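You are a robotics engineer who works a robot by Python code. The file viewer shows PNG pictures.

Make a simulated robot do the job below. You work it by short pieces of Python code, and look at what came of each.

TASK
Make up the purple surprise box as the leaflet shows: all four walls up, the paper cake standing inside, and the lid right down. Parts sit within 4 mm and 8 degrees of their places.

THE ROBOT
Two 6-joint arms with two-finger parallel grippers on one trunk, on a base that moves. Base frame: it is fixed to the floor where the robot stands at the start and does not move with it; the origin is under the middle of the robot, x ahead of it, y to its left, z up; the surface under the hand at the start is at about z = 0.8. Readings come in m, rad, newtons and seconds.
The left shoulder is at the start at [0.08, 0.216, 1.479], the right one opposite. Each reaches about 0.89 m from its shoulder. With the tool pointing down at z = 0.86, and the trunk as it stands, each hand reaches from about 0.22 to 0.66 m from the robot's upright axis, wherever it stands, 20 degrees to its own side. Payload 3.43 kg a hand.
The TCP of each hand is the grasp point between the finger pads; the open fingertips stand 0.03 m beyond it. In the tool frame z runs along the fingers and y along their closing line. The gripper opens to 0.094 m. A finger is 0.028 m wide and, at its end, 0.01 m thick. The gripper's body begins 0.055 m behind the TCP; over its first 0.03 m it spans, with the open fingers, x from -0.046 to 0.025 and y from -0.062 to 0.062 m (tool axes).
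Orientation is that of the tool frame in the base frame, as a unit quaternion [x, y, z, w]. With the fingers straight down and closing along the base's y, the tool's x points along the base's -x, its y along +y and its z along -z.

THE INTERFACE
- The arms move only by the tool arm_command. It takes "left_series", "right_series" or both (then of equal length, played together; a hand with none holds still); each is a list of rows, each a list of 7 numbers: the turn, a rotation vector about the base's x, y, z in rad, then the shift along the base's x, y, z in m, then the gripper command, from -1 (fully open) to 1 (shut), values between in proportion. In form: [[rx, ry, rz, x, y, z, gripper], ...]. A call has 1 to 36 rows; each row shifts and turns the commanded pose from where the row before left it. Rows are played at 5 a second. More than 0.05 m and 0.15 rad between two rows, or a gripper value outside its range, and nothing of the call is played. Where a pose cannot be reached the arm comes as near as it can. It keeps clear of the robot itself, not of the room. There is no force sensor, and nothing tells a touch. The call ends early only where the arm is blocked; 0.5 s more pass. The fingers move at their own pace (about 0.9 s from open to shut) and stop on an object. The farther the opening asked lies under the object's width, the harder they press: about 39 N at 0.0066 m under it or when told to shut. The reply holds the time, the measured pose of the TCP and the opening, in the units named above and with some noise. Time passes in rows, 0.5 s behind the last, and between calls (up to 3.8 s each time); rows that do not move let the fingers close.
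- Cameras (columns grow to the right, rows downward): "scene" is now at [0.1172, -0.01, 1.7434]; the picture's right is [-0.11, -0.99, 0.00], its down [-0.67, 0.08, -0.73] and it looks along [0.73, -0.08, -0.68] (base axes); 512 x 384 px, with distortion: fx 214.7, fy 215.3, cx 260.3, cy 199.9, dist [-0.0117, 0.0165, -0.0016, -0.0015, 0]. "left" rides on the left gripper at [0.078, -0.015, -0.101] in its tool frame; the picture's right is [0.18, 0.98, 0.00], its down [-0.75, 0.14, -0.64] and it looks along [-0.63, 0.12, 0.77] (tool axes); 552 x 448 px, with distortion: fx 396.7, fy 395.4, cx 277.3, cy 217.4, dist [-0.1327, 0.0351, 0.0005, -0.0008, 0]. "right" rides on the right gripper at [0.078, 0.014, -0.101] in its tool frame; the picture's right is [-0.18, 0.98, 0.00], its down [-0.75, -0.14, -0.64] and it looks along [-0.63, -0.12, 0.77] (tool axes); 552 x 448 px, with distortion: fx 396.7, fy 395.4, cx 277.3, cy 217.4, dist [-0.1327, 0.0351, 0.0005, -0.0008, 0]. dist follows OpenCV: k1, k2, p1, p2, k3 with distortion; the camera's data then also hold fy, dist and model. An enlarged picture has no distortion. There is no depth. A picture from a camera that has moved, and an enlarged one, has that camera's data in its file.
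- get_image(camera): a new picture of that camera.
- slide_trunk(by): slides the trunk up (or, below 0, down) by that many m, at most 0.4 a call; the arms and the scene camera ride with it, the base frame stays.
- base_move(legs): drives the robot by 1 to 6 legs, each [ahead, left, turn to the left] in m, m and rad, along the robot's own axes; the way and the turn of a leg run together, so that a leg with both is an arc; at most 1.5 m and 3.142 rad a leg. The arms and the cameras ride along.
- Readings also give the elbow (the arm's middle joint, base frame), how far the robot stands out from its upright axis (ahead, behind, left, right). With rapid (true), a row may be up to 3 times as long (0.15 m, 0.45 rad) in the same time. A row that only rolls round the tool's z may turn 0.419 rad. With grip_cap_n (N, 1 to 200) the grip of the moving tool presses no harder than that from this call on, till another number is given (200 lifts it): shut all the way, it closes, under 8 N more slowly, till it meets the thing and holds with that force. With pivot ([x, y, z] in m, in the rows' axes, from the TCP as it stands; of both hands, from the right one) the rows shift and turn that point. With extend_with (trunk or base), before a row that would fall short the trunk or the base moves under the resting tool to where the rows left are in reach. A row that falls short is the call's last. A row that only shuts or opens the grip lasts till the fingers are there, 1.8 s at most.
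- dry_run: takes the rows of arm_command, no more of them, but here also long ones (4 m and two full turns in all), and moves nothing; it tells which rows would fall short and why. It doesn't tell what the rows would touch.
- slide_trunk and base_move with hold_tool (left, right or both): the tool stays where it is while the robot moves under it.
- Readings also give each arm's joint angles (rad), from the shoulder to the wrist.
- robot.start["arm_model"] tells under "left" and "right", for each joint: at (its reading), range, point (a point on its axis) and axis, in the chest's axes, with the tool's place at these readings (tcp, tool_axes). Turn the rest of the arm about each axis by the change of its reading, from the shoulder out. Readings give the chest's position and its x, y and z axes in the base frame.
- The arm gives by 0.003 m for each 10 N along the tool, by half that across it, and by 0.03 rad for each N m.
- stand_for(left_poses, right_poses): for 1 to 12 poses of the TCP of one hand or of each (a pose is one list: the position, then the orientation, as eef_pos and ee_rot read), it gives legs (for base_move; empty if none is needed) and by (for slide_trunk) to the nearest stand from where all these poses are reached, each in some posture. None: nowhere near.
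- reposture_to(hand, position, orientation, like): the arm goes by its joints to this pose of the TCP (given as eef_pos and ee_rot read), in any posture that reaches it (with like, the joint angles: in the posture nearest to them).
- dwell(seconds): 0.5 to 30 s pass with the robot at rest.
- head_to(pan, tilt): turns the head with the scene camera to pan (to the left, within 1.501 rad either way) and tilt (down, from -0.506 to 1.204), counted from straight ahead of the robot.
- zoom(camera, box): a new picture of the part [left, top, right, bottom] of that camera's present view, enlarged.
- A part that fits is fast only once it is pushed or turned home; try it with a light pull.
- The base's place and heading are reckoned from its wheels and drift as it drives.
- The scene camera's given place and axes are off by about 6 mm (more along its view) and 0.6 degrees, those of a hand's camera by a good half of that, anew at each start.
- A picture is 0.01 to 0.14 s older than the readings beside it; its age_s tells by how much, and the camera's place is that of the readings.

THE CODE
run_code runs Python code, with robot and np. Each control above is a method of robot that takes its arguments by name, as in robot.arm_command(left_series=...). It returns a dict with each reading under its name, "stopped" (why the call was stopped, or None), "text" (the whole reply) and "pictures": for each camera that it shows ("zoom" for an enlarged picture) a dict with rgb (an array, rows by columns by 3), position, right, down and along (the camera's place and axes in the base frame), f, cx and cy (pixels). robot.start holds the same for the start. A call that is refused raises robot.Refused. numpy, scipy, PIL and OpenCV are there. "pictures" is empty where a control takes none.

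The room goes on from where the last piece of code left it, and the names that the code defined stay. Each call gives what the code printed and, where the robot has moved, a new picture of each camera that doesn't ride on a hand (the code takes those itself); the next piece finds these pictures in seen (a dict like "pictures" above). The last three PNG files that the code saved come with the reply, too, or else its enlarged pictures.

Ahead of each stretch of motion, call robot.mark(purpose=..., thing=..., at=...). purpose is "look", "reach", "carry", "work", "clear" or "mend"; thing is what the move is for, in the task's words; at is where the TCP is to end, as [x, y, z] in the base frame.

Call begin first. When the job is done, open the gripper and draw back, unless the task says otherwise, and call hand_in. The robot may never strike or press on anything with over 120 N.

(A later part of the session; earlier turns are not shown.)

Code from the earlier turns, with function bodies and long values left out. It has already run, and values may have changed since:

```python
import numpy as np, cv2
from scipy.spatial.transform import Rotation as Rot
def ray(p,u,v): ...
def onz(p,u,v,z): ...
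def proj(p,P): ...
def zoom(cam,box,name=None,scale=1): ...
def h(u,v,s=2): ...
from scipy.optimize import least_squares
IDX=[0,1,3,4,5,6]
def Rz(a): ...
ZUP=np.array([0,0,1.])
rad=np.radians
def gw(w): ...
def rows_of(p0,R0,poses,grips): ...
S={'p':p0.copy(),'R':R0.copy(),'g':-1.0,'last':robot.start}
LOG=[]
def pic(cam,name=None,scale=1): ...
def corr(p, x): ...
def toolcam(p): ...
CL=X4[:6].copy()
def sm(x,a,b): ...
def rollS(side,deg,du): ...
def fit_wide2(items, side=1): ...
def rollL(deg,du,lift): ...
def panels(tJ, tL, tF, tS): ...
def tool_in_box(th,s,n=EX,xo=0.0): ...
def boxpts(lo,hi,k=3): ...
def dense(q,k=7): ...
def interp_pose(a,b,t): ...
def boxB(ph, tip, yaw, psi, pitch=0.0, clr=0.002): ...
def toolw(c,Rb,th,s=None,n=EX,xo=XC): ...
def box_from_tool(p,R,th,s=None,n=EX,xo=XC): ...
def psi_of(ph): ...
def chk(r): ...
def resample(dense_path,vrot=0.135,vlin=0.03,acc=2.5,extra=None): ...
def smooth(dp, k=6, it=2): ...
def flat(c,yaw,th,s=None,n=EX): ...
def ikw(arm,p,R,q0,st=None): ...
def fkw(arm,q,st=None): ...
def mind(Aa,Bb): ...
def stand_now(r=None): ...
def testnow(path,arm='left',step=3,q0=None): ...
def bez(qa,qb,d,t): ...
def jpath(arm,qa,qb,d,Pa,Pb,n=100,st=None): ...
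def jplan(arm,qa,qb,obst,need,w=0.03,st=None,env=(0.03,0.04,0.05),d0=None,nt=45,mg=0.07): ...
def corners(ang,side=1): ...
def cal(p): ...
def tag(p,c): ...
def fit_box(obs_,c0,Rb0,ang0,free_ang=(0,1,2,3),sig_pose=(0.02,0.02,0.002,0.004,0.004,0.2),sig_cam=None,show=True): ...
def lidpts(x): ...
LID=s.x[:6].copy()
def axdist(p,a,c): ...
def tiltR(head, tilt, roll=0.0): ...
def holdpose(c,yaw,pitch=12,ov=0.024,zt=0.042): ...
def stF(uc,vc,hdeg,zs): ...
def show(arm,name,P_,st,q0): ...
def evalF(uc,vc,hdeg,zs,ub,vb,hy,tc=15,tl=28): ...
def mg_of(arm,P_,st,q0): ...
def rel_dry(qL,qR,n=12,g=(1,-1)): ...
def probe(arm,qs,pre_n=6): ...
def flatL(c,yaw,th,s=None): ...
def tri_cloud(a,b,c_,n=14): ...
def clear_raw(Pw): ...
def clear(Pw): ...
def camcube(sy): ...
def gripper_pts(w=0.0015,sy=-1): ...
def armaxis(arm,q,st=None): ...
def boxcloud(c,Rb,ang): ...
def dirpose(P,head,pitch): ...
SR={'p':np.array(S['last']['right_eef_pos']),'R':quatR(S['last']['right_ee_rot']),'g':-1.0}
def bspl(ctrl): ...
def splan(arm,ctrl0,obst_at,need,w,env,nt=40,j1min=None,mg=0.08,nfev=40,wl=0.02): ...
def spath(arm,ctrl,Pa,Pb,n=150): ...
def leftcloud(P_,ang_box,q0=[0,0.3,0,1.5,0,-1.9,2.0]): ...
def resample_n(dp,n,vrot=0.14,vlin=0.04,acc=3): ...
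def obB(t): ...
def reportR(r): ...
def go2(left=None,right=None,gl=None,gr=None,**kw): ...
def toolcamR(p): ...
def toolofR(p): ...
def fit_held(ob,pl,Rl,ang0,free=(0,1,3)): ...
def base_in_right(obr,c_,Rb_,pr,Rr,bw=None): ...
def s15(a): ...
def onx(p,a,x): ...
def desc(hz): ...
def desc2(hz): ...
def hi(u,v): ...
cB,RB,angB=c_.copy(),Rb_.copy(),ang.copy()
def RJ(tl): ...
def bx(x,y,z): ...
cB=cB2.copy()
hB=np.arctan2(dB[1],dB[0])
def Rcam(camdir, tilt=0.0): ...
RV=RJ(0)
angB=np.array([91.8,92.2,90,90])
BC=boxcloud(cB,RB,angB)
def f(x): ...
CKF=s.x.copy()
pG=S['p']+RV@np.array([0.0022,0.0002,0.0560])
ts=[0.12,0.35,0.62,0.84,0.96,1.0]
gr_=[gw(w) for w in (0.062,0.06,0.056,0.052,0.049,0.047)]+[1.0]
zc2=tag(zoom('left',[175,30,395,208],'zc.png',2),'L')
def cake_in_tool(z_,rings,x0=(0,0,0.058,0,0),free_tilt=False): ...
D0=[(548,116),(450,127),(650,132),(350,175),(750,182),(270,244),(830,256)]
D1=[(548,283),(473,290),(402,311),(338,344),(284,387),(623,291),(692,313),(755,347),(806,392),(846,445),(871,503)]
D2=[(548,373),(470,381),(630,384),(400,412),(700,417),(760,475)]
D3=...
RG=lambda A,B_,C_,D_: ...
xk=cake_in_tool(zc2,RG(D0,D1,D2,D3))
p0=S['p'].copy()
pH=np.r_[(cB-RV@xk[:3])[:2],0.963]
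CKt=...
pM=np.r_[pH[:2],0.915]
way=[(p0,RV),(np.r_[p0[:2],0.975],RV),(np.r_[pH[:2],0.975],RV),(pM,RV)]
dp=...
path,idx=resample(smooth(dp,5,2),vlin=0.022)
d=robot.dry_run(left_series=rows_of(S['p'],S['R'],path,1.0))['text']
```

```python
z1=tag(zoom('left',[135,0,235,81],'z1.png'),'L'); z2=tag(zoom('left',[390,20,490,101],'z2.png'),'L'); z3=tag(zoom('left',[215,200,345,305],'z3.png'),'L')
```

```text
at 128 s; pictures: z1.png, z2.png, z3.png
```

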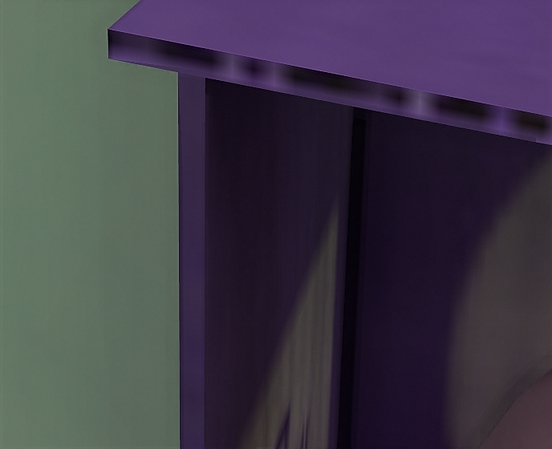

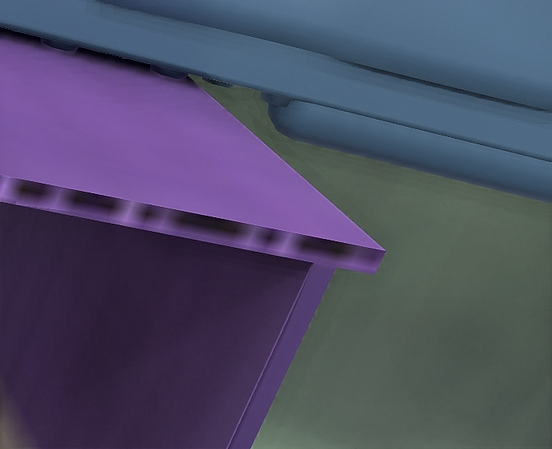

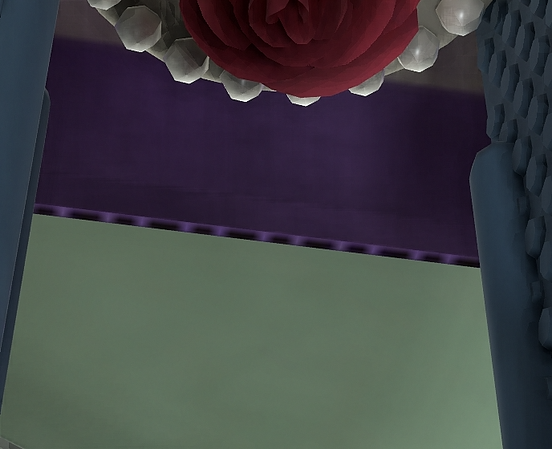

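```python
def box_in_tool(pts,lines,c0,Rb0,ang0,free=(0,1),sig=(0.004,0.004,0.004,0.008,0.008,0.02),tc=None):
    tc=tc or (lambda p:corr(toolcam(p),CL))
    def un(x):
        ang=np.array(ang0,float); ang[list(free)]=x[6:]; return c0+x[:3],Rot.from_rotvec(x[3:6]).as_matrix()@Rb0,ang
    def f(x):
        c,R_,ang=un(x); P=corners(ang); r=[]
        for p,k,a,sg in pts: r+=list((proj(tc(p),c+R_@P[k])-np.array(a))/sg)
        for p,(k1,k2),a,sg in lines:
            A_,B_=c+R_@P[k1],c+R_@P[k2]; o_,d_=ray(tc(p),*a); n_=np.cross(A_-o_,B_-o_); r.append(p['f']*(n_@d_)/np.linalg.norm(n_)/np.linalg.norm(d_)/sg)
        return np.r_[r,x[:6]/np.array(sig),(x[6:]-np.array(ang0,float)[list(free)])/5]
    s=least_squares(f,np.r_[np.zeros(6),np.array(ang0,float)[list(free)]],x_scale=np.r_[[0.001]*6,[1]*len(free)]); c,R_,ang=un(s.x)
    print('c',c,'sd',np.sqrt(np.diag(np.linalg.inv(s.jac.T@s.jac)))[:6],'turn',np.degrees(s.x[3:6]).round(2),'ang',ang.round(1),'res',s.fun[:-6-len(free)].round(1)); return c,R_,ang
pts=[(z1,'FJi',(107,59),2),(z1,'FJo',(108,29),2),(z2,'FLi',(377,274),2),(z2,'FLo',(386,250),2)]
lines=[(z3,('SJo','SLo'),(40,213),1.5),(z3,('SJo','SLo'),(475,267),1.5),(z1,('JFo','JSo'),(178,80),2),(z1,('JFo','JSo'),(181,440),2),(z1,('JFi','JSi'),(206,85),2),(z2,('LFo','LSo'),(333,272),2),(z2,('LFo','LSo'),(252,446),2),(z2,('LFi','LSi'),(312,266),2)]
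ct,Rt,ang=box_in_tool(pts,lines,RV.T@(cB-S['p']),RV.T@Rz(hB),angB)
print('base centre minus cake foot (tool)',ct-xk[:3]); print('box centre from commanded',S['p']+RV@ct)
```

```text
c [0.0016 0.     0.1115] sd [0.0002 0.0005 0.0001 0.0058 0.0022 0.0019] turn [ 0.25  0.5  -0.23] ang [91.6 92.4 90.  90. ] res [ 0.6  0.3 -0.4 -0.3 -0.9  0.2  0.7 -0.5  0.3 -0.7 -0.2  0.1  0.1  0.4
 -0.1 -0.4]
base centre minus cake foot (tool) [ 0.0018 -0.0001  0.0517]
box centre from commanded [ 0.7486 -0.074   0.8035]
at 128 s; pictures: none, as the robot has not moved
```

```python
p0=S['p'].copy(); pP=p0+RV@np.array([0.0015,0.0,0.0512])
ts=[0.12,0.35,0.6,0.8,0.92,0.98,1.0]
path=[(np.r_[(p0+min(1,t*2)*(pP-p0))[:2],(p0+t*(pP-p0))[2]],RV) for t in ts]
robot.mark(purpose='carry',thing='paper cake',at=pP.tolist())
r=go2(left=path,gl=1.0)
pL=tag(pic('left','L.png',2),'L'); pR=tag(pic('right','R.png',2),'R')
```

```text
t 130.1 stopped None p [ 0.7477 -0.0739  0.8634] dp mm [-1.   0.  -0.4] dR deg [ 0.    0.   -0.15] w 0.0369 q [-10.  10.   0.  80.   0. -90. 125.] chest [0.3292, 0.2185, 1.4536]
R: p [ 0.6955 -0.0466  0.8413] dp mm [-0.8 -0.8 -0.9] dR deg [0.02 0.15 0.12] w 0.0906 q [ -55.    5.    0.   50. -125.  -36.  -43.]
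at 130 s; pictures: scene, L.png, R.png
```

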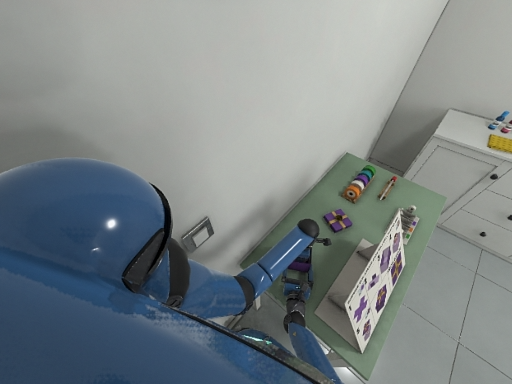

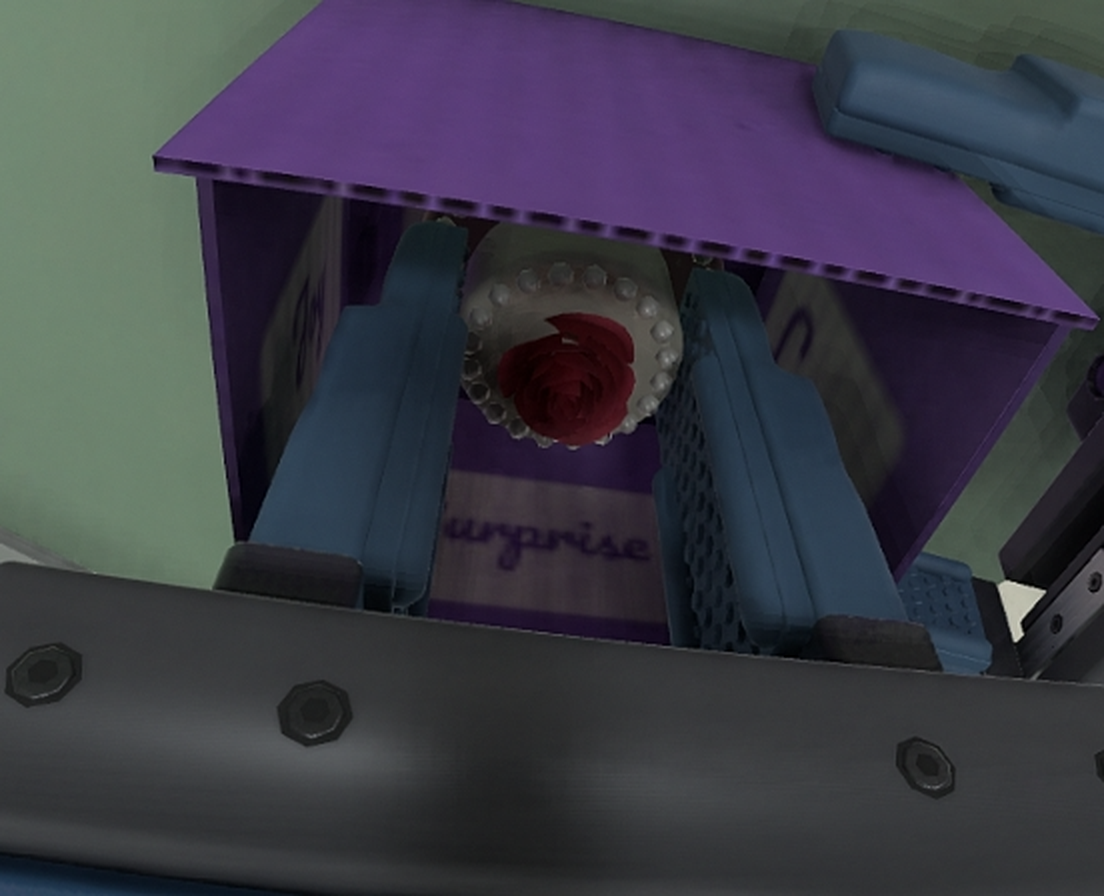

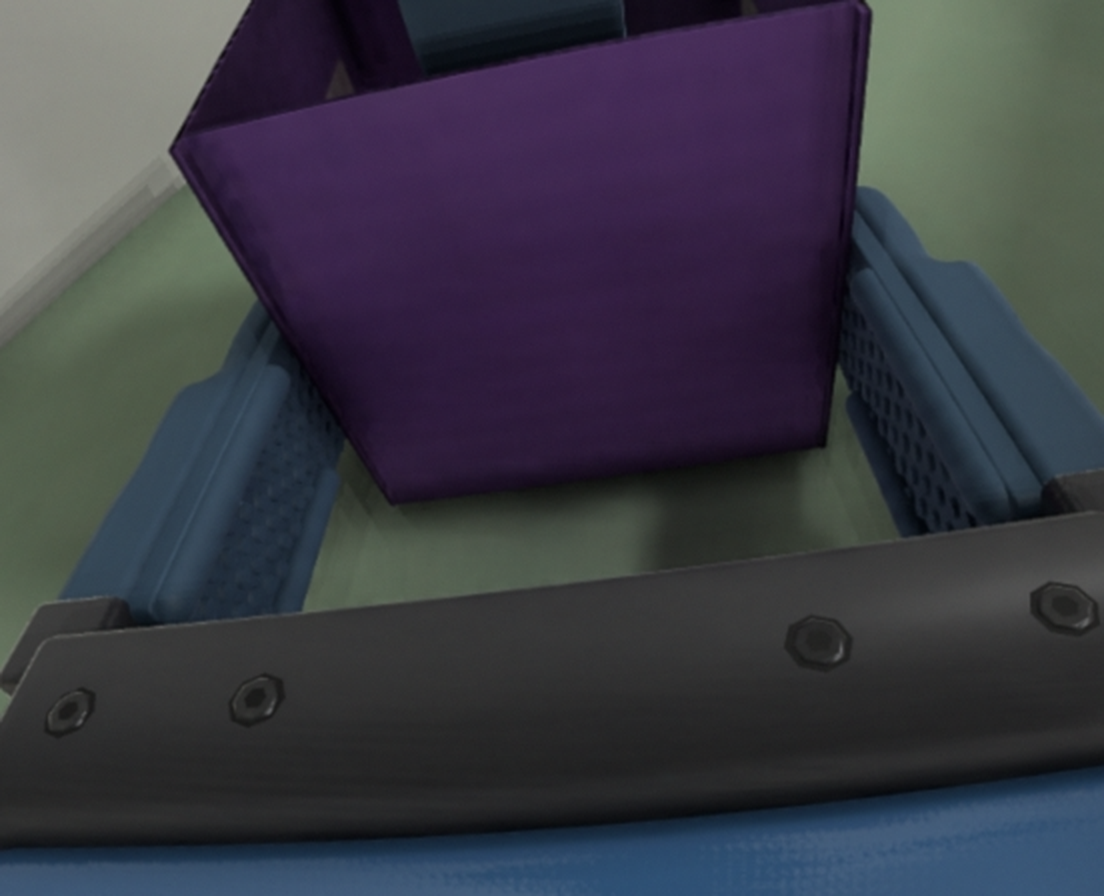

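```python
pts=[(pL,'FJi',h(155,169),0.7),(pL,'FJo',h(154,155),0.7),(pL,'FLi',h(1092,330),0.7),(pL,'FLo',h(1099,318),0.7)]
lines=[(pL,('JFo','JSo'),h(197,182),0.7),(pL,('JFo','JSo'),h(233,540),0.7),(pL,('LFo','LSo'),h(1068,330),0.7),(pL,('LFo','LSo'),h(905,575),0.7),(pL,('FJo0','FLo0'),h(600,33),0.7),(pL,('FJo0','FLo0'),h(800,67),0.7),(pL,('FJo0','FJo'),h(322,1),0.7),(pL,('FLo0','FLo'),h(955,176),0.7)]
ct2,Rt2,ang2=box_in_tool(pts,lines,ct-np.array([0.0015,0,0.0512]),Rt,ang)
print('base centre minus cake foot (tool)',ct2-xk[:3])
```

```text
c [-0.0019 -0.001   0.0596] sd [0.0002 0.0003 0.0002 0.0042 0.0021 0.002 ] turn [ 0.91 -1.21  0.29] ang [91.6 92.4 90.  90. ] res [-0.1  1.1 -0.6 -0.9 -0.2 -0.1  0.5 -0.3  0.2 -0.3  0.1 -0.1  4.6 -0.9
  2.7 -1.9]
base centre minus cake foot (tool) [-0.0017 -0.0011 -0.0003]
at 130 s; pictures: none, as the robot has not moved
```

```python
from scipy.ndimage import map_coordinates, gaussian_filter
def purp(p):
    a=p['rgb'].astype(float); return (a[...,2]+a[...,0])/2-a[...,1]
def edge_pts(p,a,b,n=8,w=5,fn=purp,sign=0):
    # sub-pixel edge points of fn across the segment a-b (px)
    I=gaussian_filter(fn(p),0.6); a=np.array(a,float); b=np.array(b,float); t=(b-a)/np.linalg.norm(b-a); nn=np.array([-t[1],t[0]]); out=[]
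    ss=np.linspace(-w,w,20*w+1)
    for f_ in np.linspace(0,1,n):
        c=a+f_*(b-a); prof=np.mean([map_coordinates(I,[(c[1]+k*t[1]+ss*nn[1]),(c[0]+k*t[0]+ss*nn[0])],order=1,mode='nearest') for k in (-2,-1,0,1,2)],0)
        g=np.gradient(gaussian_filter(prof,4)); g=np.abs(g) if sign==0 else sign*g; i=np.argmax(g); m=(g>0.5*g[i])&(np.abs(ss-ss[i])<2.5); out.append(c+nn*(ss[m]@g[m])/g[m].sum())
    return out
e1=edge_pts(pL,h(500,12),h(790,64),5); e2=edge_pts(pL,h(170,141),h(310,12),5); e3=edge_pts(pL,h(965,187),h(1085,304),5)
print(np.round(2*np.array(e1)+0.5,1))
lines=[(pL,('JFo','JSo'),h(197,182),0.7),(pL,('JFo','JSo'),h(233,540),0.7),(pL,('LFo','LSo'),h(1068,330),0.7),(pL,('LFo','LSo'),h(905,575),0.7)]+[(pL,('FJo0','FJo'),a,0.7) for a in e2]+[(pL,('FLo0','FLo'),a,0.7) for a in e3]
ct2,Rt2,ang2=box_in_tool(pts,lines,ct-np.array([0.0015,0,0.0512]),RV.T@Rz(hB),ang); print('base centre minus cake foot (tool)',ct2-xk[:3])
ct3,Rt3,ang3=box_in_tool(pts,lines+[(pL,('FJo0','FLo0'),a,1.0) for a in e1],ct-np.array([0.0015,0,0.0512]),RV.T@Rz(hB),ang); print('base centre minus cake foot (tool)',ct3-xk[:3])
```

```text
[[501.2   5.5]
 [573.9  17.3]
 [646.4  30.2]
 [718.8  43.8]
 [790.8  59.3]]
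c [-0.0007 -0.0006  0.0604] sd [0.0003 0.0003 0.0002 0.004  0.0034 0.0018] turn [ 0.84  0.17 -0.01] ang [91.5 92.3 90.  90. ] res [ 0.1  0.7 -0.5 -1.2 -0.4  0.1  0.4 -0.  -0.6  0.8  0.9 -1.1 -0.3 -0.1
  0.2  0.6  0.8 -0.1 -0.1 -0.   0.1  0.1]
base centre minus cake foot (tool) [-0.0004 -0.0007  0.0005]
c [-0.001  -0.0008  0.0601] sd [0.0001 0.0003 0.0002 0.0039 0.0019 0.0017] turn [ 0.94 -0.11 -0.01] ang [91.5 92.3 90.  90. ] res [-0.1  0.8 -0.7 -1.1 -0.2 -0.2  0.6 -0.3 -0.4  0.5  0.6 -0.8 -0.3  0.
  0.5  1.   1.3 -0.8 -0.5 -0.3  0.   0.3  1.8  1.1  0.4 -0.4 -0.7]
base centre minus cake foot (tool) [-0.0008 -0.0009  0.0003]
at 130 s; pictures: none, as the robot has not moved
```

```python
o,Rb=stand_now(); qL=np.array(S['last']['left_joint angles']); qR=np.array(S['last']['right_joint angles'])
q=qR.copy()
for zc_ in np.arange(1.4536,1.22,-0.02):
    q=show('right','%.3f'%zc_,(SR['p']+0.006*ZUP,SR['R']),(np.r_[o[:2],zc_],Rb),q)
LP=np.array([0.881,-0.3325]); cBx=S['p']+RV@ct3; print(cBx)
GR=gripper_pts(0.0906,1)@SR['R'].T+SR['p']
for zc_ in (1.36,1.33,1.30,1.27,1.24):
    st=(np.r_[o[:2],zc_],Rb)
    for hdg in (-50,-62,-75):
        for tl in range(10,56,5):
            Rp=tiltR(rad(hdg),tl); zt=0.8241+0.03*np.cos(rad(tl))+0.014*np.sin(rad(tl))+0.002
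            ro=np.r_[LP,0.837]; off=-Rp[:,2]*(zt-0.837)/np.cos(rad(tl)); pp=ro+off
            q,e,mg=ikw('left',pp,Rp,np.radians([-7,42,0,30,0,-60,33]),st)
            if e<1e-4 and q[3]>rad(22):
                Rq=Rz(rad(-33.2))@Rp; pq=np.r_[cBx[:2],0.837+0.066]+Rz(rad(-33.2))@off
                q2,e2,mg2=ikw('left',pq+0.035*ZUP,Rq,np.radians([-10,10,0,80,0,-80,33]),st)
                print('%.2f hd %d tilt %d'%(zc_,hdg,tl),np.degrees(q[IDX]).round(),'| place',np.degrees(q2[IDX]).round(),'e %.4f'%e2,'gap R %.3f'%mind(gripper_pts(0.03)@Rq.T+pq,GR),clear(gripper_pts(0.03)@Rq.T+pq)); break
```

```text
1.454      [ -55.    4.   53. -122.  -36.  -46.] err 0.0000 mg 42 elb [-0.53  0.16  1.09] wr [-0.31  0.04  0.89] grip [0.014 0.177 0.047] fa [0.097 0.32  0.131] ctr 0.19
1.434      [ -55.    1.   61. -116.  -33.  -54.] err 0.0000 mg 48 elb [-0.54  0.17  1.07] wr [-0.31  0.04  0.89] grip [0.014 0.177 0.047] fa [0.097 0.32  0.131] ctr 0.19
1.414      [ -55.   -1.   67. -109.  -31.  -61.] err 0.0000 mg 52 elb [-0.55  0.18  1.05] wr [-0.31  0.04  0.89] grip [0.014 0.177 0.047] fa [0.097 0.32  0.131] ctr 0.19
1.394      [ -55.   -3.   73. -102.  -30.  -69.] err 0.0000 mg 52 elb [-0.56  0.18  1.03] wr [-0.31  0.04  0.89] grip [0.014 0.177 0.047] fa [0.097 0.32  0.131] ctr 0.19
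1.374      [-55.  -5.  79. -96. -30. -77.] err 0.0000 mg 52 elb [-0.57  0.19  1.01] wr [-0.31  0.04  0.89] grip [0.014 0.177 0.047] fa [0.097 0.32  0.131] ctr 0.19
1.354      [-55.  -6.  84. -89. -29. -85.] err 0.0000 mg 52 elb [-0.58  0.19  0.99] wr [-0.31  0.04  0.89] grip [0.014 0.177 0.047] fa [0.097 0.32  0.131] ctr 0.19
1.334      [-55.  -7.  89. -82. -30. -93.] err 0.0000 mg 52 elb [-0.58  0.19  0.97] wr [-0.31  0.04  0.89] grip [0.014 0.177 0.047] fa [0.097 0.32  0.131] ctr 0.19
1.314      [ -55.   -8.   93.  -76.  -30. -100.] err 0.0000 mg 52 elb [-0.59  0.19  0.95] wr [-0.31  0.04  0.89] grip [0.014 0.177 0.047] fa [0.097 0.32  0.131] ctr 0.19
1.294      [ -55.   -8.   97.  -70.  -32. -106.] err 0.0000 mg 50 elb [-0.59  0.2   0.93] wr [-0.31  0.04  0.89] grip [0.014 0.177 0.047] fa [0.097 0.32  0.131] ctr 0.19
1.274      [ -55.   -8.  101.  -65.  -33. -113.] err 0.0000 mg 46 elb [-0.59  0.2   0.91] wr [-0.31  0.04  0.89] grip [0.014 0.177 0.047] fa [0.097 0.32  0.131] ctr 0.19
1.254      [ -55.   -8.  105.  -60.  -35. -118.] err 0.0000 mg 42 elb [-0.59  0.2   0.89] wr [-0.31  0.04  0.89] grip [0.014 0.177 0.047] fa [0.097 0.32  0.131] ctr 0.19
1.234      [ -55.   -8.  108.  -56.  -36. -124.] err 0.0000 mg 39 elb [-0.59  0.2   0.87] wr [-0.31  0.04  0.89] grip [0.014 0.177 0.047] fa [0.097 0.32  0.131] ctr 0.19
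[ 0.7498 -0.0733  0.8037]
1.36 hd -50 tilt 30 [-14.  50.  25. -10. -46.  19.] | place [ -2.  -1. 124.  15. -96. -25.] e 0.0000 gap R 0.048 [0.092 0.087 0.168]
1.36 hd -62 tilt 30 [-11.  48.  29.   0. -47.  -0.] | place [   1.    1.  122.   21. -100.  -38.] e 0.0000 gap R 0.059 [0.092 0.064 0.168]
1.36 hd -75 tilt 30 [ -9.  50.  24.  11. -46. -21.] | place [   3.    4.  118.   27. -105.  -50.] e 0.0000 gap R 0.058 [0.092 0.042 0.168]
1.33 hd -50 tilt 25 [-13.  52.  27.  -7. -55.  16.] | place [  -4.    4.  125.   12. -107.  -23.] e 0.0000 gap R 0.051 [0.092 0.095 0.163]
1.33 hd -62 tilt 25 [-11.  51.  30.   0. -56.  -0.] | place [  -1.    6.  123.   18. -110.  -34.] e 0.0000 gap R 0.058 [0.092 0.076 0.167]
1.33 hd -75 tilt 25 [ -9.  53.  27.   8. -55. -18.] | place [   1.    8.  120.   23. -113.  -47.] e 0.0000 gap R 0.057 [0.092 0.058 0.167]
1.30 hd -50 tilt 20 [-13.  58.  24.  -5. -62.  15.] | place [  -6.    9.  126.   10. -115.  -21.] e 0.0095 gap R 0.054 [0.092 0.099 0.158]
1.30 hd -62 tilt 20 [-11.  56.  26.   0. -63.  -0.] | place [  -3.   10.  124.   15. -115.  -33.] e 0.0159 gap R 0.056 [0.092 0.09  0.166]
1.30 hd -75 tilt 20 [-10.  58.  23.   6. -62. -17.] | place [  -2.   10.  121.   19. -115.  -45.] e 0.0256 gap R 0.057 [0.092 0.067 0.166]
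1.27 hd -50 tilt 20 [-13.  54.  35.  -5. -70.  14.] | place [  -6.   10.  128.   10. -115.  -20.] e 0.0293 gap R 0.054 [0.092 0.099 0.158]
1.27 hd -62 tilt 20 [-11.  54.  37.   0. -71.  -0.] | place [  -4.   10.  126.   15. -115.  -32.] e 0.0355 gap R 0.056 [0.092 0.09  0.166]
1.27 hd -75 tilt 20 [-10.  55.  35.   5. -70. -16.] | place [  -2.   11.  123.   20. -115.  -44.] e 0.0450 gap R 0.057 [0.092 0.067 0.166]
1.24 hd -50 tilt 15 [-12.  61.  28.  -3. -75.  13.] | place [  -7.   12.  126.    8. -115.  -20.] e 0.0663 gap R 0.054 [0.092 0.104 0.153]
1.24 hd -62 tilt 15 [-11.  61.  29.   0. -75.  -0.] | place [  -5.   12.  125.   12. -115.  -31.] e 0.0710 gap R 0.054 [0.092 0.099 0.162]
1.24 hd -75 tilt 15 [-10.  61.  27.   4. -74. -15.] | place [  -4.   13.  123.   16. -115.  -43.] e 0.0781 gap R 0.055 [0.092 0.074 0.166]
at 130 s; pictures: none, as the robot has not moved
```

```python
p0=S['p'].copy()
path=[(p0,RV)]+[(p0+dz*ZUP,RV) for dz in (0.004,0.016,0.035,0.054,0.066,0.07)]
robot.mark(purpose='clear',thing='paper cake',at=path[-1][0].tolist())
r=go2(left=path,gl=gw(0.0435))
pL=tag(pic('left','L.png',2),'L'); pR=tag(pic('right','R.png',2),'R'); zc3=tag(zoom('left',[185,15,385,177],'zc.png',2),'L')
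```

```text
t 132.3 stopped None p [ 0.7495 -0.0739  0.9333] dp mm [ 0.8  0.  -0.5] dR deg [ 0.    0.   -0.15] w 0.0434 q [ -10.   10.    0.   93.    0. -103.  125.] chest [0.3292, 0.2184, 1.4536]
R: p [ 0.6955 -0.0466  0.8412] dp mm [-0.8 -0.8 -1. ] dR deg [0.02 0.15 0.12] w 0.0906 q [ -55.    5.    0.   50. -125.  -36.  -43.]
at 132 s; pictures: scene, L.png, R.png, zc.png
```

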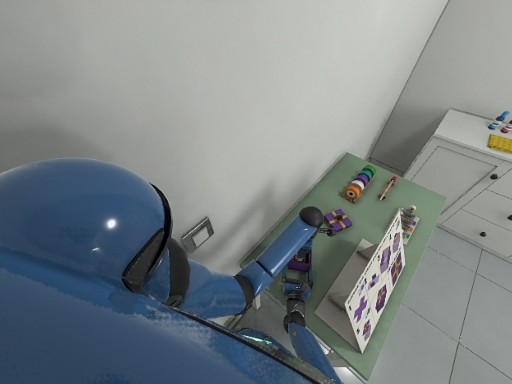

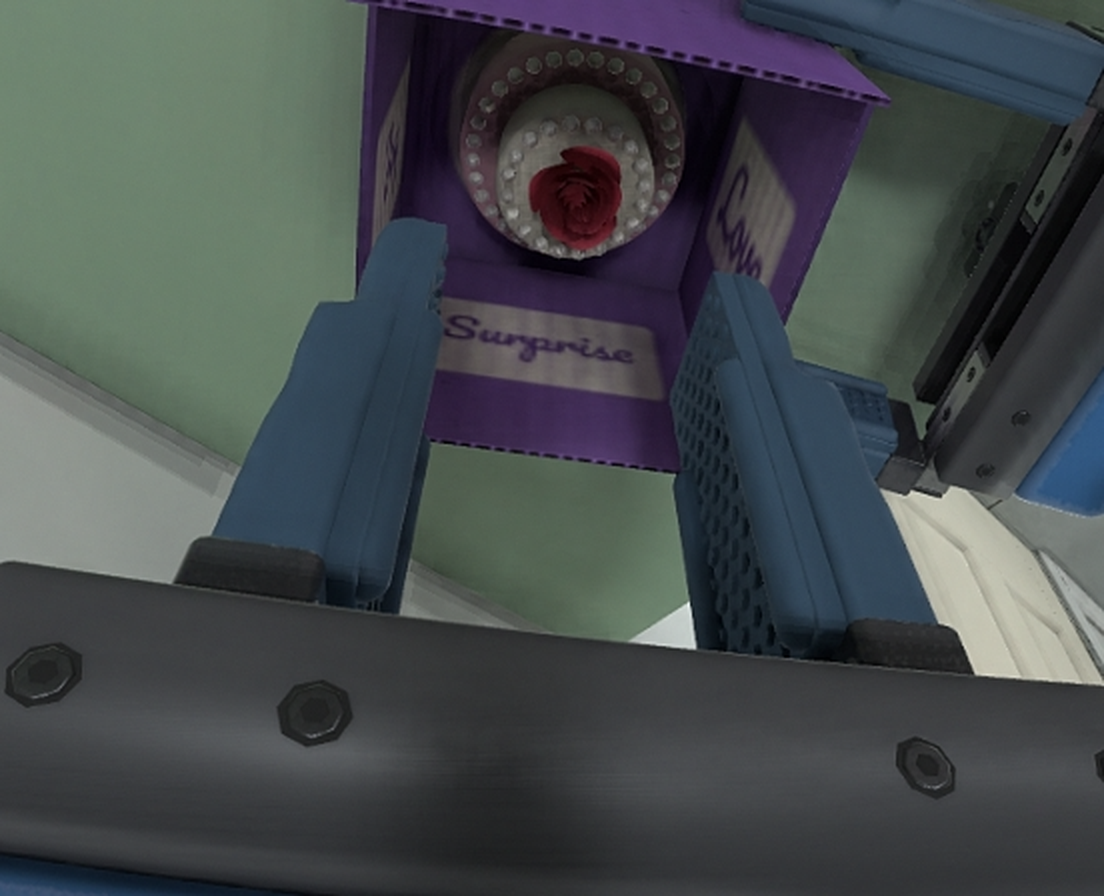

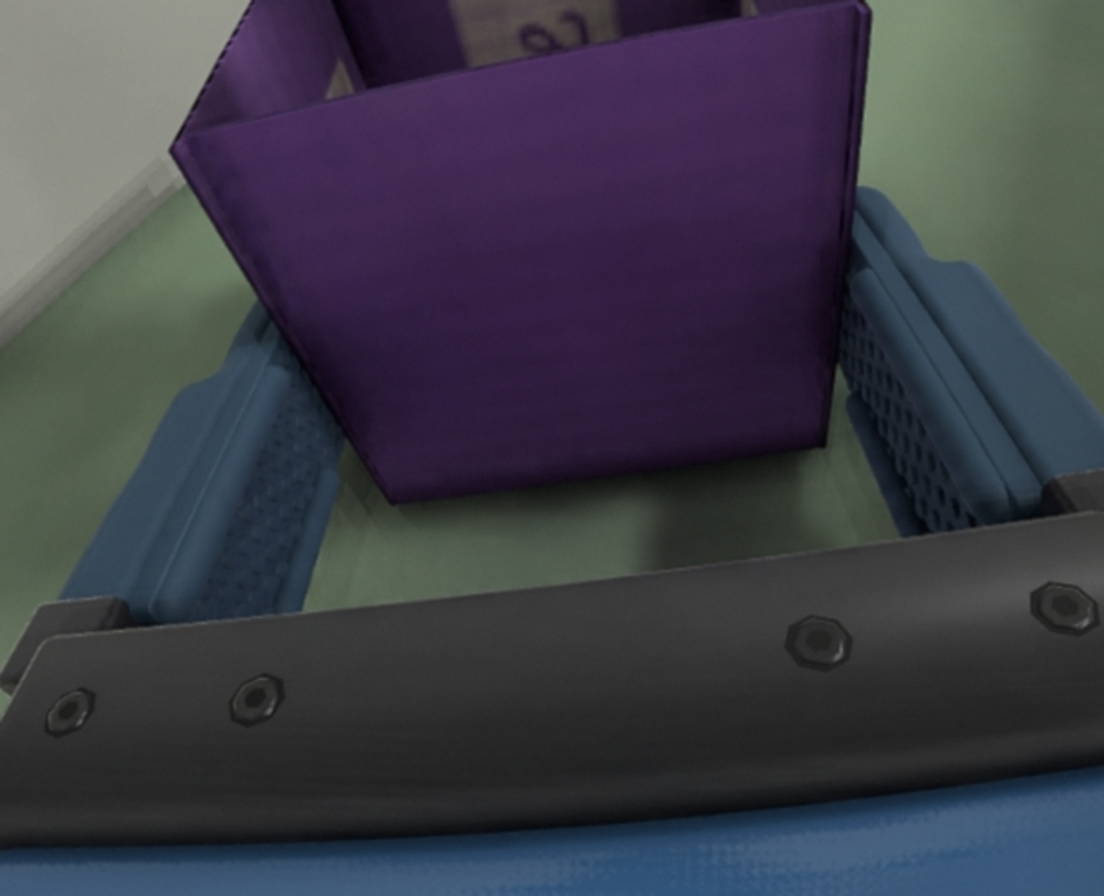

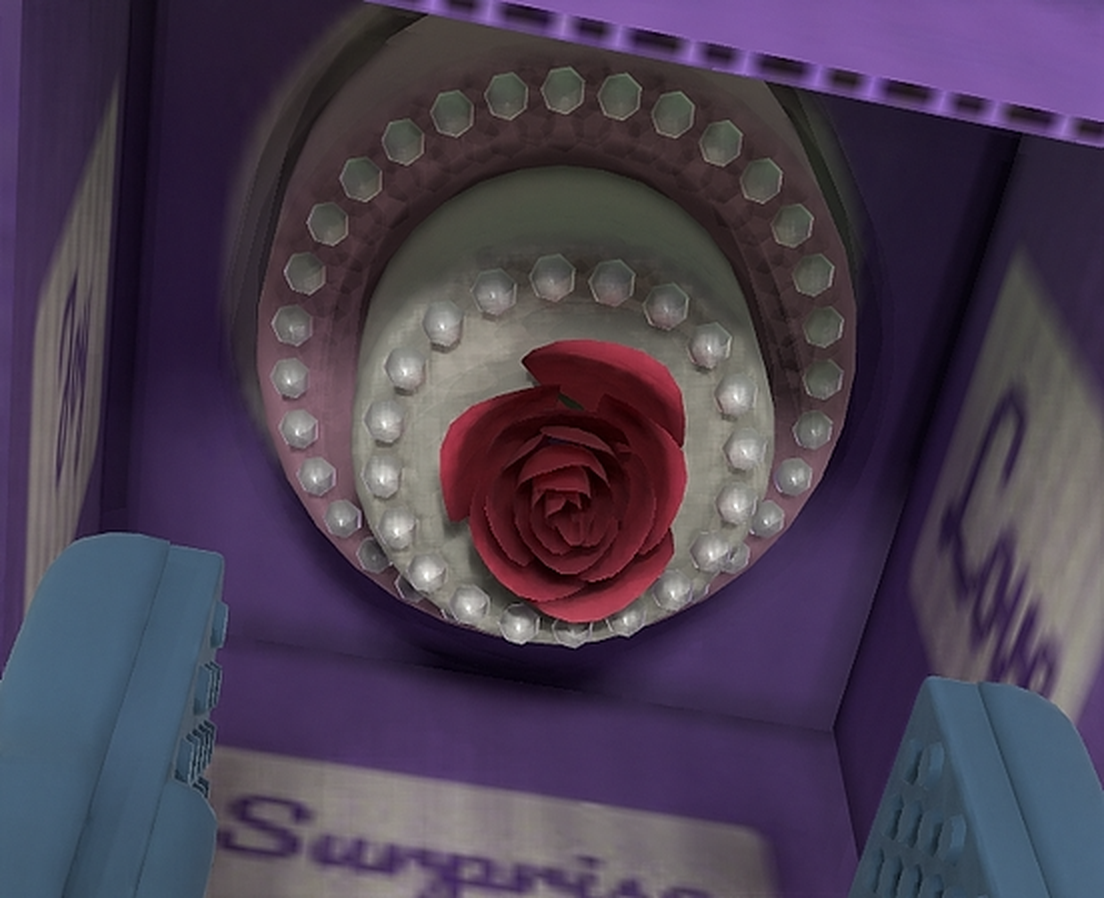

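```python
E1=[(563,90),(506,95),(452,112),(403,141),(361,179),(327,224),(304,273),(292,326),(290,379),(298,430),(316,477),(342,518),(620,96),(673,114),(721,143),(761,181),(792,226),(813,275),(824,327),(823,380),(813,431),(793,478),(766,519)]
E2=[(565,166),(490,178),(640,179),(420,226),(705,226)]
E3=[(552,277),(494,292),(443,324),(405,369),(384,421),(382,475),(397,527),(427,571),(469,604),(518,624),(612,282),(667,305),(711,345),(736,395),(744,450),(736,503),(712,551),(672,590)]
xk2=cake_in_tool(zc3,RG([],E1,E2,E3),x0=(0,0,0.13,0,0))
pts=[(pL,'FLi',h(887,106),0.7),(pL,'FLo',h(891,99),0.7),(zc3,'SLi0',h(832,731),2)]
lines=[(pL,('SJo','SLo'),a,0.5) for a in edge_pts(pL,h(440,443),h(668,472),4,sign=-1)]+[(pL,('JFo','JSo'),a,0.5) for a in edge_pts(pL,h(367,20),h(356,280),3)]+[(pL,('LFo','LSo'),a,0.5) for a in edge_pts(pL,h(866,112),h(792,310),3)]+[(pL,('FJi','FLi'),h(349,2),0.7),(pL,('FJi','FLi'),h(600,49),0.7)]
ct4,Rt4,ang4=box_in_tool(pts,lines,ct3+np.array([0,0,0.07]),RV.T@Rz(hB),ang3); print('base centre minus cake foot',ct4-xk2[:3])
HG,TL=rad(-55),31
Rp=tiltR(HG,TL); ztip=0.03*np.cos(rad(TL))+0.014*np.sin(rad(TL))
ro=np.r_[LP,0.837]; pLid=ro-Rp[:,2]*(0.8241+ztip+0.002-0.837)/np.cos(rad(TL)); print('grasp',pLid)
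pPre=pLid-0.05*Rp[:,2]; DZ=0.10; pHi=pPre+DZ*ZUP
p0=S['p'].copy()
dp=[]
for t in np.linspace(0,1,60):
    p=p0+(pHi-p0)*t; p[2]=p0[2]+(pHi[2]-p0[2])*(1-(1-t)**2.0); dp.append((p,interp_pose((p0,RV),(pHi,Rp),t)[1]))
path,idx=resample(dp,vrot=0.14,vlin=0.03); print(len(path))
testnow(path,step=2)
print([round(mind(gripper_pts(0.05)@R.T+p,BC),3) for p,R in path]); print([round(mind(gripper_pts(0.05)@R.T+p,GR),3) for p,R in path]); print(np.min([clear(gripper_pts(0.05)@R.T+p) for p,R in path],0))
print(robot.dry_run(left_series=rows_of(S['p'],S['R'],path,gw(0.06)))['text'])
st=(np.r_[o[:2],o[2]-DZ],Rb); q=show('left','pre',(pPre,Rp),st,np.radians([-7,42,0,30,0,-60,33])); q=show('left','grasp',(pLid,Rp),st,q)
```

```text
cake foot in tool [0.     0.0019 0.1325] tilt [ 0.35 -0.02] sd [0.0001 0.0001 0.0003 0.0023 0.0025] cost 9.3
c [-0.0007  0.0009  0.1314] sd [0.0005 0.0004 0.0004 0.0045 0.0044 0.0023] turn [ 1.06 -0.23  0.01] ang [91.5 91.6 90.  90. ] res [-0.5  1.4 -0.9  0.4  1.8 -0.9 -0.2 -0.7  0.2 -0.1  0.1 -0.2  0.1 -0.4
  0.2  0.3  0.2  2.2]
base centre minus cake foot [-0.0007 -0.001  -0.0011]
grasp [ 0.8734 -0.3217  0.859 ]
20
1         [ -11.   12.   92.   -2. -103.  121.] err 0.0000 mg 12 elb [-0.16  0.13  1.11] wr [-0.19 -0.19  1.14]
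3         [ -13.   15.   89.   -5. -101.  109.] err 0.0000 mg 14 elb [-0.16  0.11  1.11] wr [-0.2  -0.21  1.16]
5         [-14.  18.  87.  -8. -99.  96.] err 0.0000 mg 16 elb [-0.17  0.09  1.12] wr [-0.21 -0.23  1.17]
7         [-15.  21.  84. -10. -95.  84.] err 0.0000 mg 20 elb [-0.17  0.07  1.13] wr [-0.22 -0.24  1.17]
9         [-16.  24.  81. -12. -91.  71.] err 0.0000 mg 24 elb [-0.18  0.06  1.14] wr [-0.23 -0.25  1.18]
11        [-16.  26.  77. -12. -86.  58.] err 0.0000 mg 29 elb [-0.18  0.05  1.14] wr [-0.23 -0.27  1.18]
13        [-15.  29.  73. -11. -80.  45.] err 0.0000 mg 35 elb [-0.18  0.03  1.15] wr [-0.23 -0.28  1.18]
15        [-15.  32.  68. -10. -74.  31.] err 0.0000 mg 41 elb [-0.18  0.02  1.16] wr [-0.23 -0.3   1.18]
17        [-14.  35.  61.  -6. -67.  16.] err 0.0000 mg 48 elb [-0.18 -0.    1.18] wr [-0.22 -0.32  1.18]
19        [-13.  37.  58.  -5. -64.  10.] err 0.0000 mg 51 elb [-0.18 -0.01  1.19] wr [-0.21 -0.33  1.18]
end       [-13.  37.  58.  -5. -64.  10.] err 0.0000 mg 51 elb [-0.18 -0.01  1.19] wr [-0.21 -0.33  1.18]
[np.float64(0.016), np.float64(0.02), np.float64(0.028), np.float64(0.033), np.float64(0.037), np.float64(0.04), np.float64(0.044), np.float64(0.048), np.float64(0.056), np.float64(0.066), np.float64(0.078), np.float64(0.092), np.float64(0.108), np.float64(0.124), np.float64(0.141), np.float64(0.158), np.float64(0.156), np.float64(0.155), np.float64(0.155), np.float64(0.155)]
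[np.float64(0.06), np.float64(0.063), np.float64(0.069), np.float64(0.075), np.float64(0.084), np.float64(0.093), np.float64(0.104), np.float64(0.116), np.float64(0.129), np.float64(0.143), np.float64(0.157), np.float64(0.171), np.float64(0.186), np.float64(0.186), np.float64(0.189), np.float64(0.192), np.float64(0.199), np.float64(0.208), np.float64(0.211), np.float64(0.211)]
[0.105 0.136 0.059]
every row is in reach
pre        [-13.  37.  58.  -5. -64.  10.] err 0.0000 mg 51 elb [-0.18 -0.01  1.09] wr [-0.21 -0.33  1.08] grip [0.069 0.158 0.108] fa [0.277 0.185 0.169] ctr 0.36
grasp      [-13.  46.  33.  -6. -49.  11.] err 0.0000 mg 31 elb [-0.18 -0.05  1.13] wr [-0.21 -0.35  1.03] grip [0.026 0.157 0.098] fa [0.235 0.188 0.169] ctr 0.39
at 132 s; pictures: scene
```

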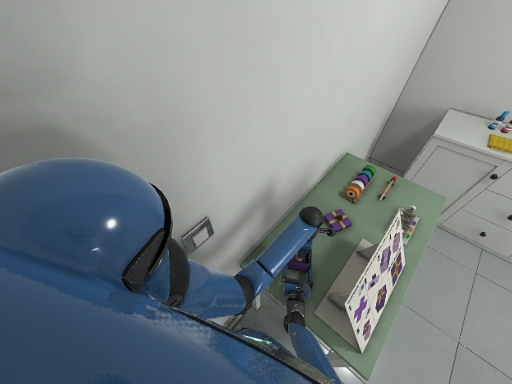

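```python
pR0=SR['p'].copy(); RR0=SR['R'].copy()
pathR=[(pR0+0.007*sm(i,0.3,1.0)*ZUP,RR0) for i in idx]
robot.mark(purpose='reach',thing='lid',at=pPre.tolist())
r=go2(left=path,right=pathR,gl=[gw(0.0435+0.022*sm(i,0.2,0.7)) for i in idx])
pL=tag(pic('left','L.png',2),'L'); pLhi=pL; zs=tag(zoom('scene',[270,200,360,290],'zs.png',2),'S')
```

```text
t 137.3 stopped None p [ 0.859  -0.3011  1.0014] dp mm [ 0.4 -0.5 -0.5] dR deg [-0.09 -0.1  -0.14] w 0.0666 q [-13.  37.   0.  59.  -5. -65.   9.] chest [0.3292, 0.2184, 1.4536]
R: p [ 0.695  -0.0458  0.849 ] dp mm [-1.3 -0.  -0.2] dR deg [0.02 0.15 0.12] w 0.0906 q [ -55.    3.    0.   53. -122.  -35.  -46.]
at 137 s; pictures: scene, L.png, zs.png
```

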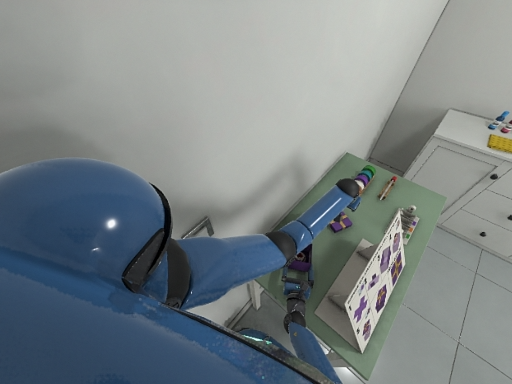

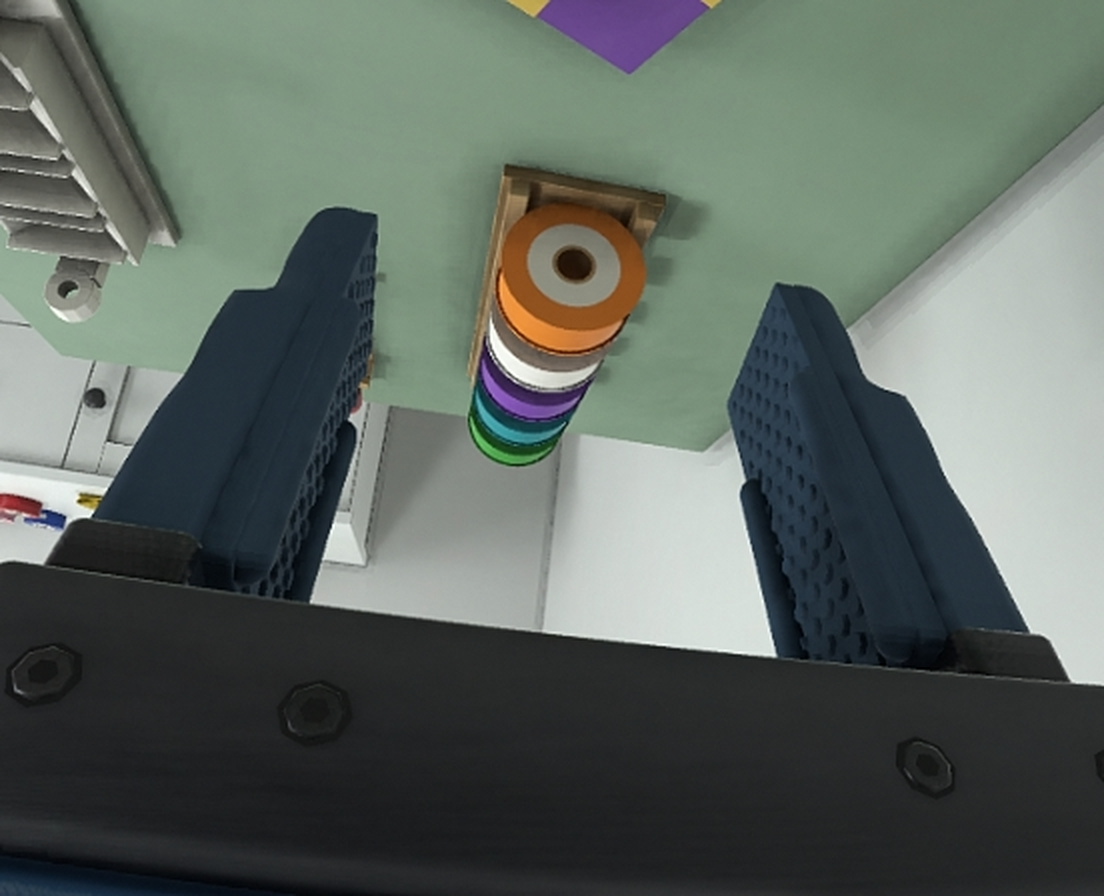

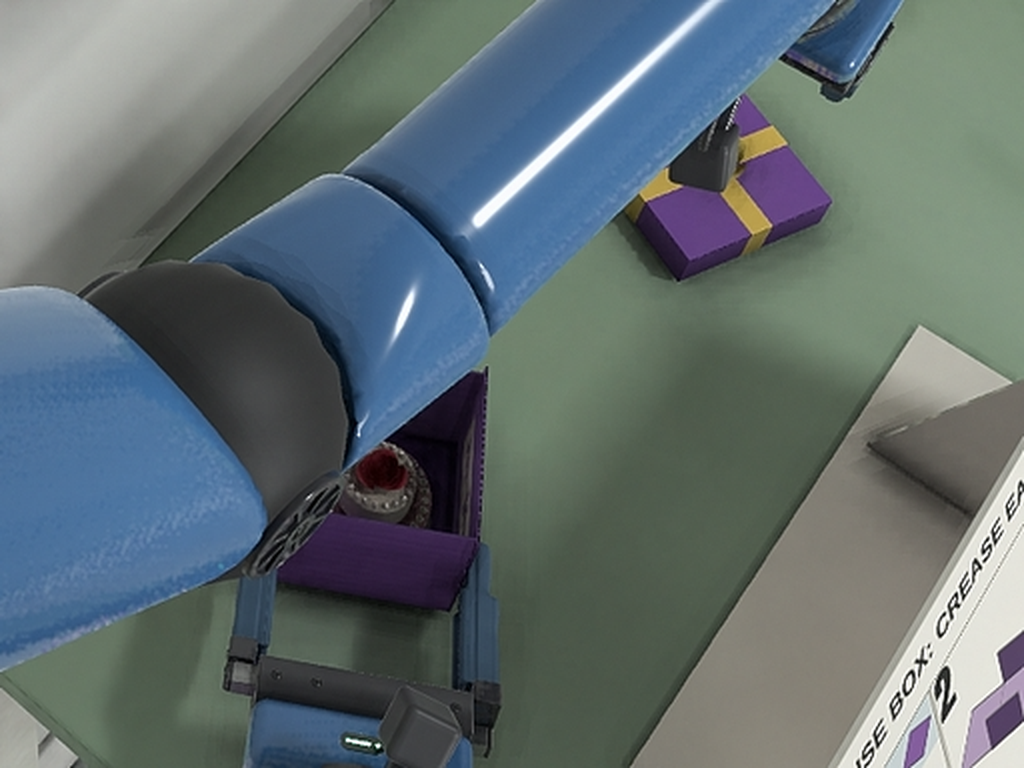

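```python
print(onz(cal(pL),*h(629,74),0.8241), lidpts(np.r_[LP,LID[2:]])['Ct'])
robot.mark(purpose='reach',thing='lid',at=pPre.tolist())
r=robot.slide_trunk(by=-DZ,hold_tool='right'); S['last']=r; LOG.append(r['text']); print(r['text'])
pL=tag(pic('left','L.png',2),'L'); pR=tag(pic('right','R.png',2),'R')
```

```text
[ 0.9398 -0.3742  0.8241] [ 0.9352 -0.3741  0.8241]
clock: 139.4
left_eef_pos: [0.859, -0.2995, 0.9024]
left_ee_rot: [0.446, 0.854, -0.124, 0.238]
left_gripper_width: 0.0659
left_joint angles: [-0.225, 0.641, 0.0, 1.019, -0.084, -1.124, 0.162]
left_elbow: [0.6542, 0.0704, 1.0867]
right_eef_pos: [0.6956, -0.0469, 0.8493]
right_ee_rot: [0.753, -0.172, 0.619, 0.143]
right_gripper_width: 0.0906
right_joint angles: [-0.953, -0.103, 0.0, 1.466, -1.545, -0.51, -1.492]
right_elbow: [0.212, 0.0182, 0.9909]
trunk travel left (down, up): [-0.685, 0.155]
robot x, y, heading: [0.3292, 0.2128, -0.886]
stands out: [0.768, 0.401, 0.378, 0.361]
chest position: [0.3278, 0.2169, 1.3542]
chest axes: [[0.6348, -0.7727, -0.0002], [0.7727, 0.6348, 0.0], [0.0002, -0.0002, 1.0]]
head pan, tilt: [0.62, 0.902]
at 139 s; pictures: scene, L.png, R.png
```

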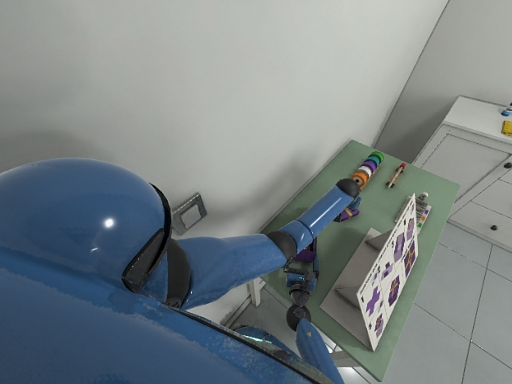

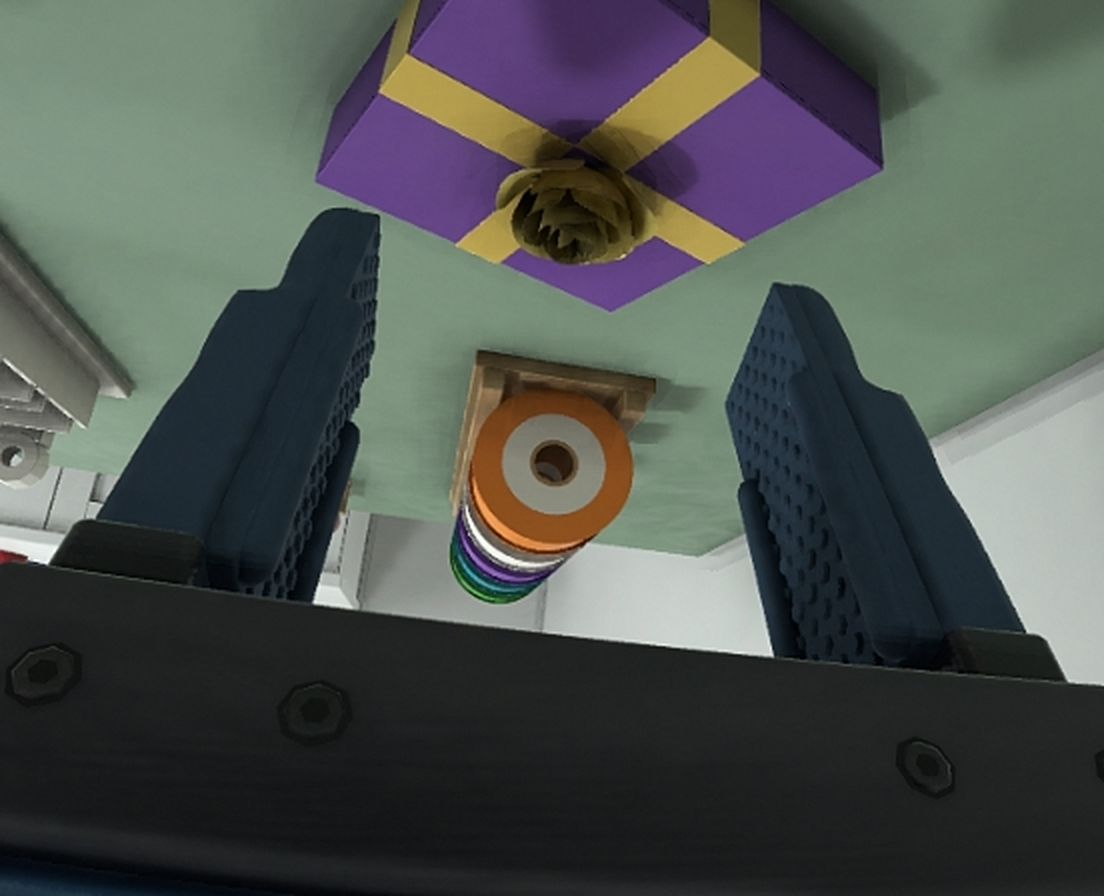

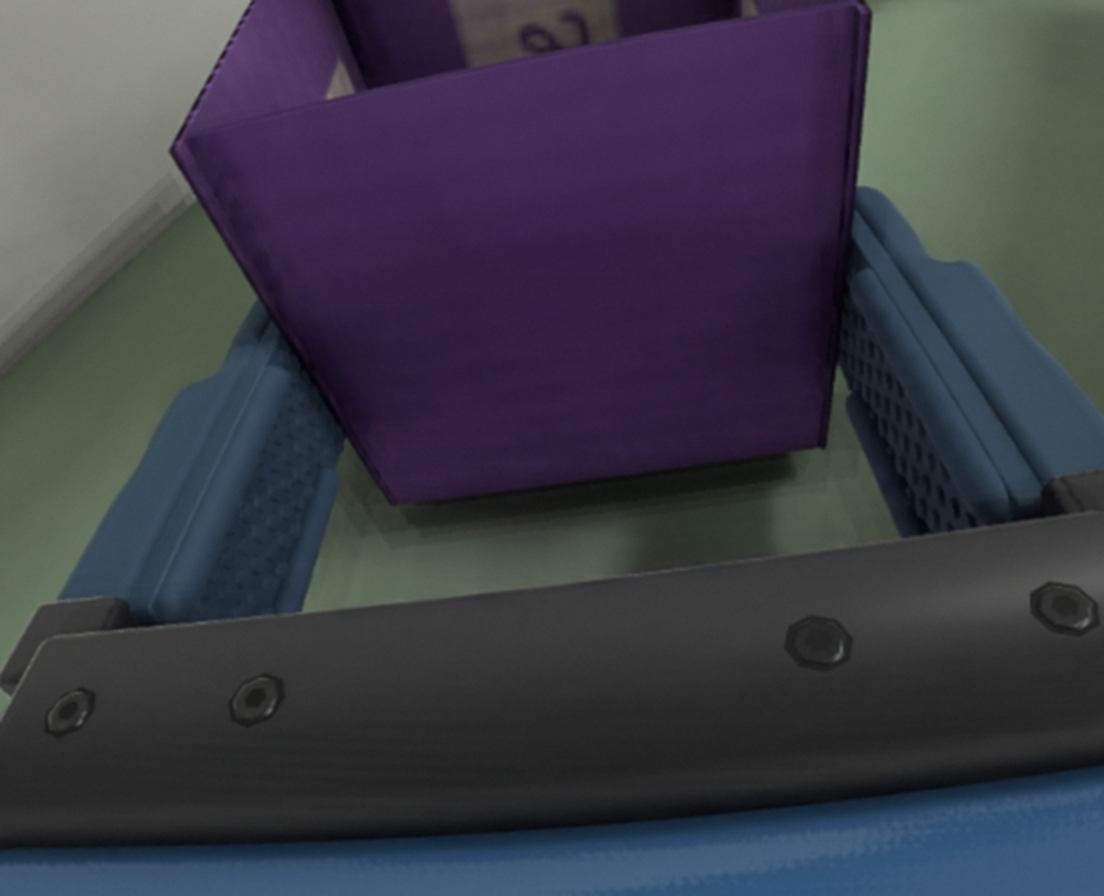

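```python
S['p']=pPre+np.array([0.0,0.0005,0.0005])
z1=tag(zoom('left',[140,20,270,125],'z1.png',2),'L'); z2=tag(zoom('left',[340,15,470,120],'z2.png',2),'L'); z3=tag(zoom('left',[220,50,360,164],'z3.png',2),'L')
```

```text
at 139 s; pictures: z1.png, z2.png, z3.png
```

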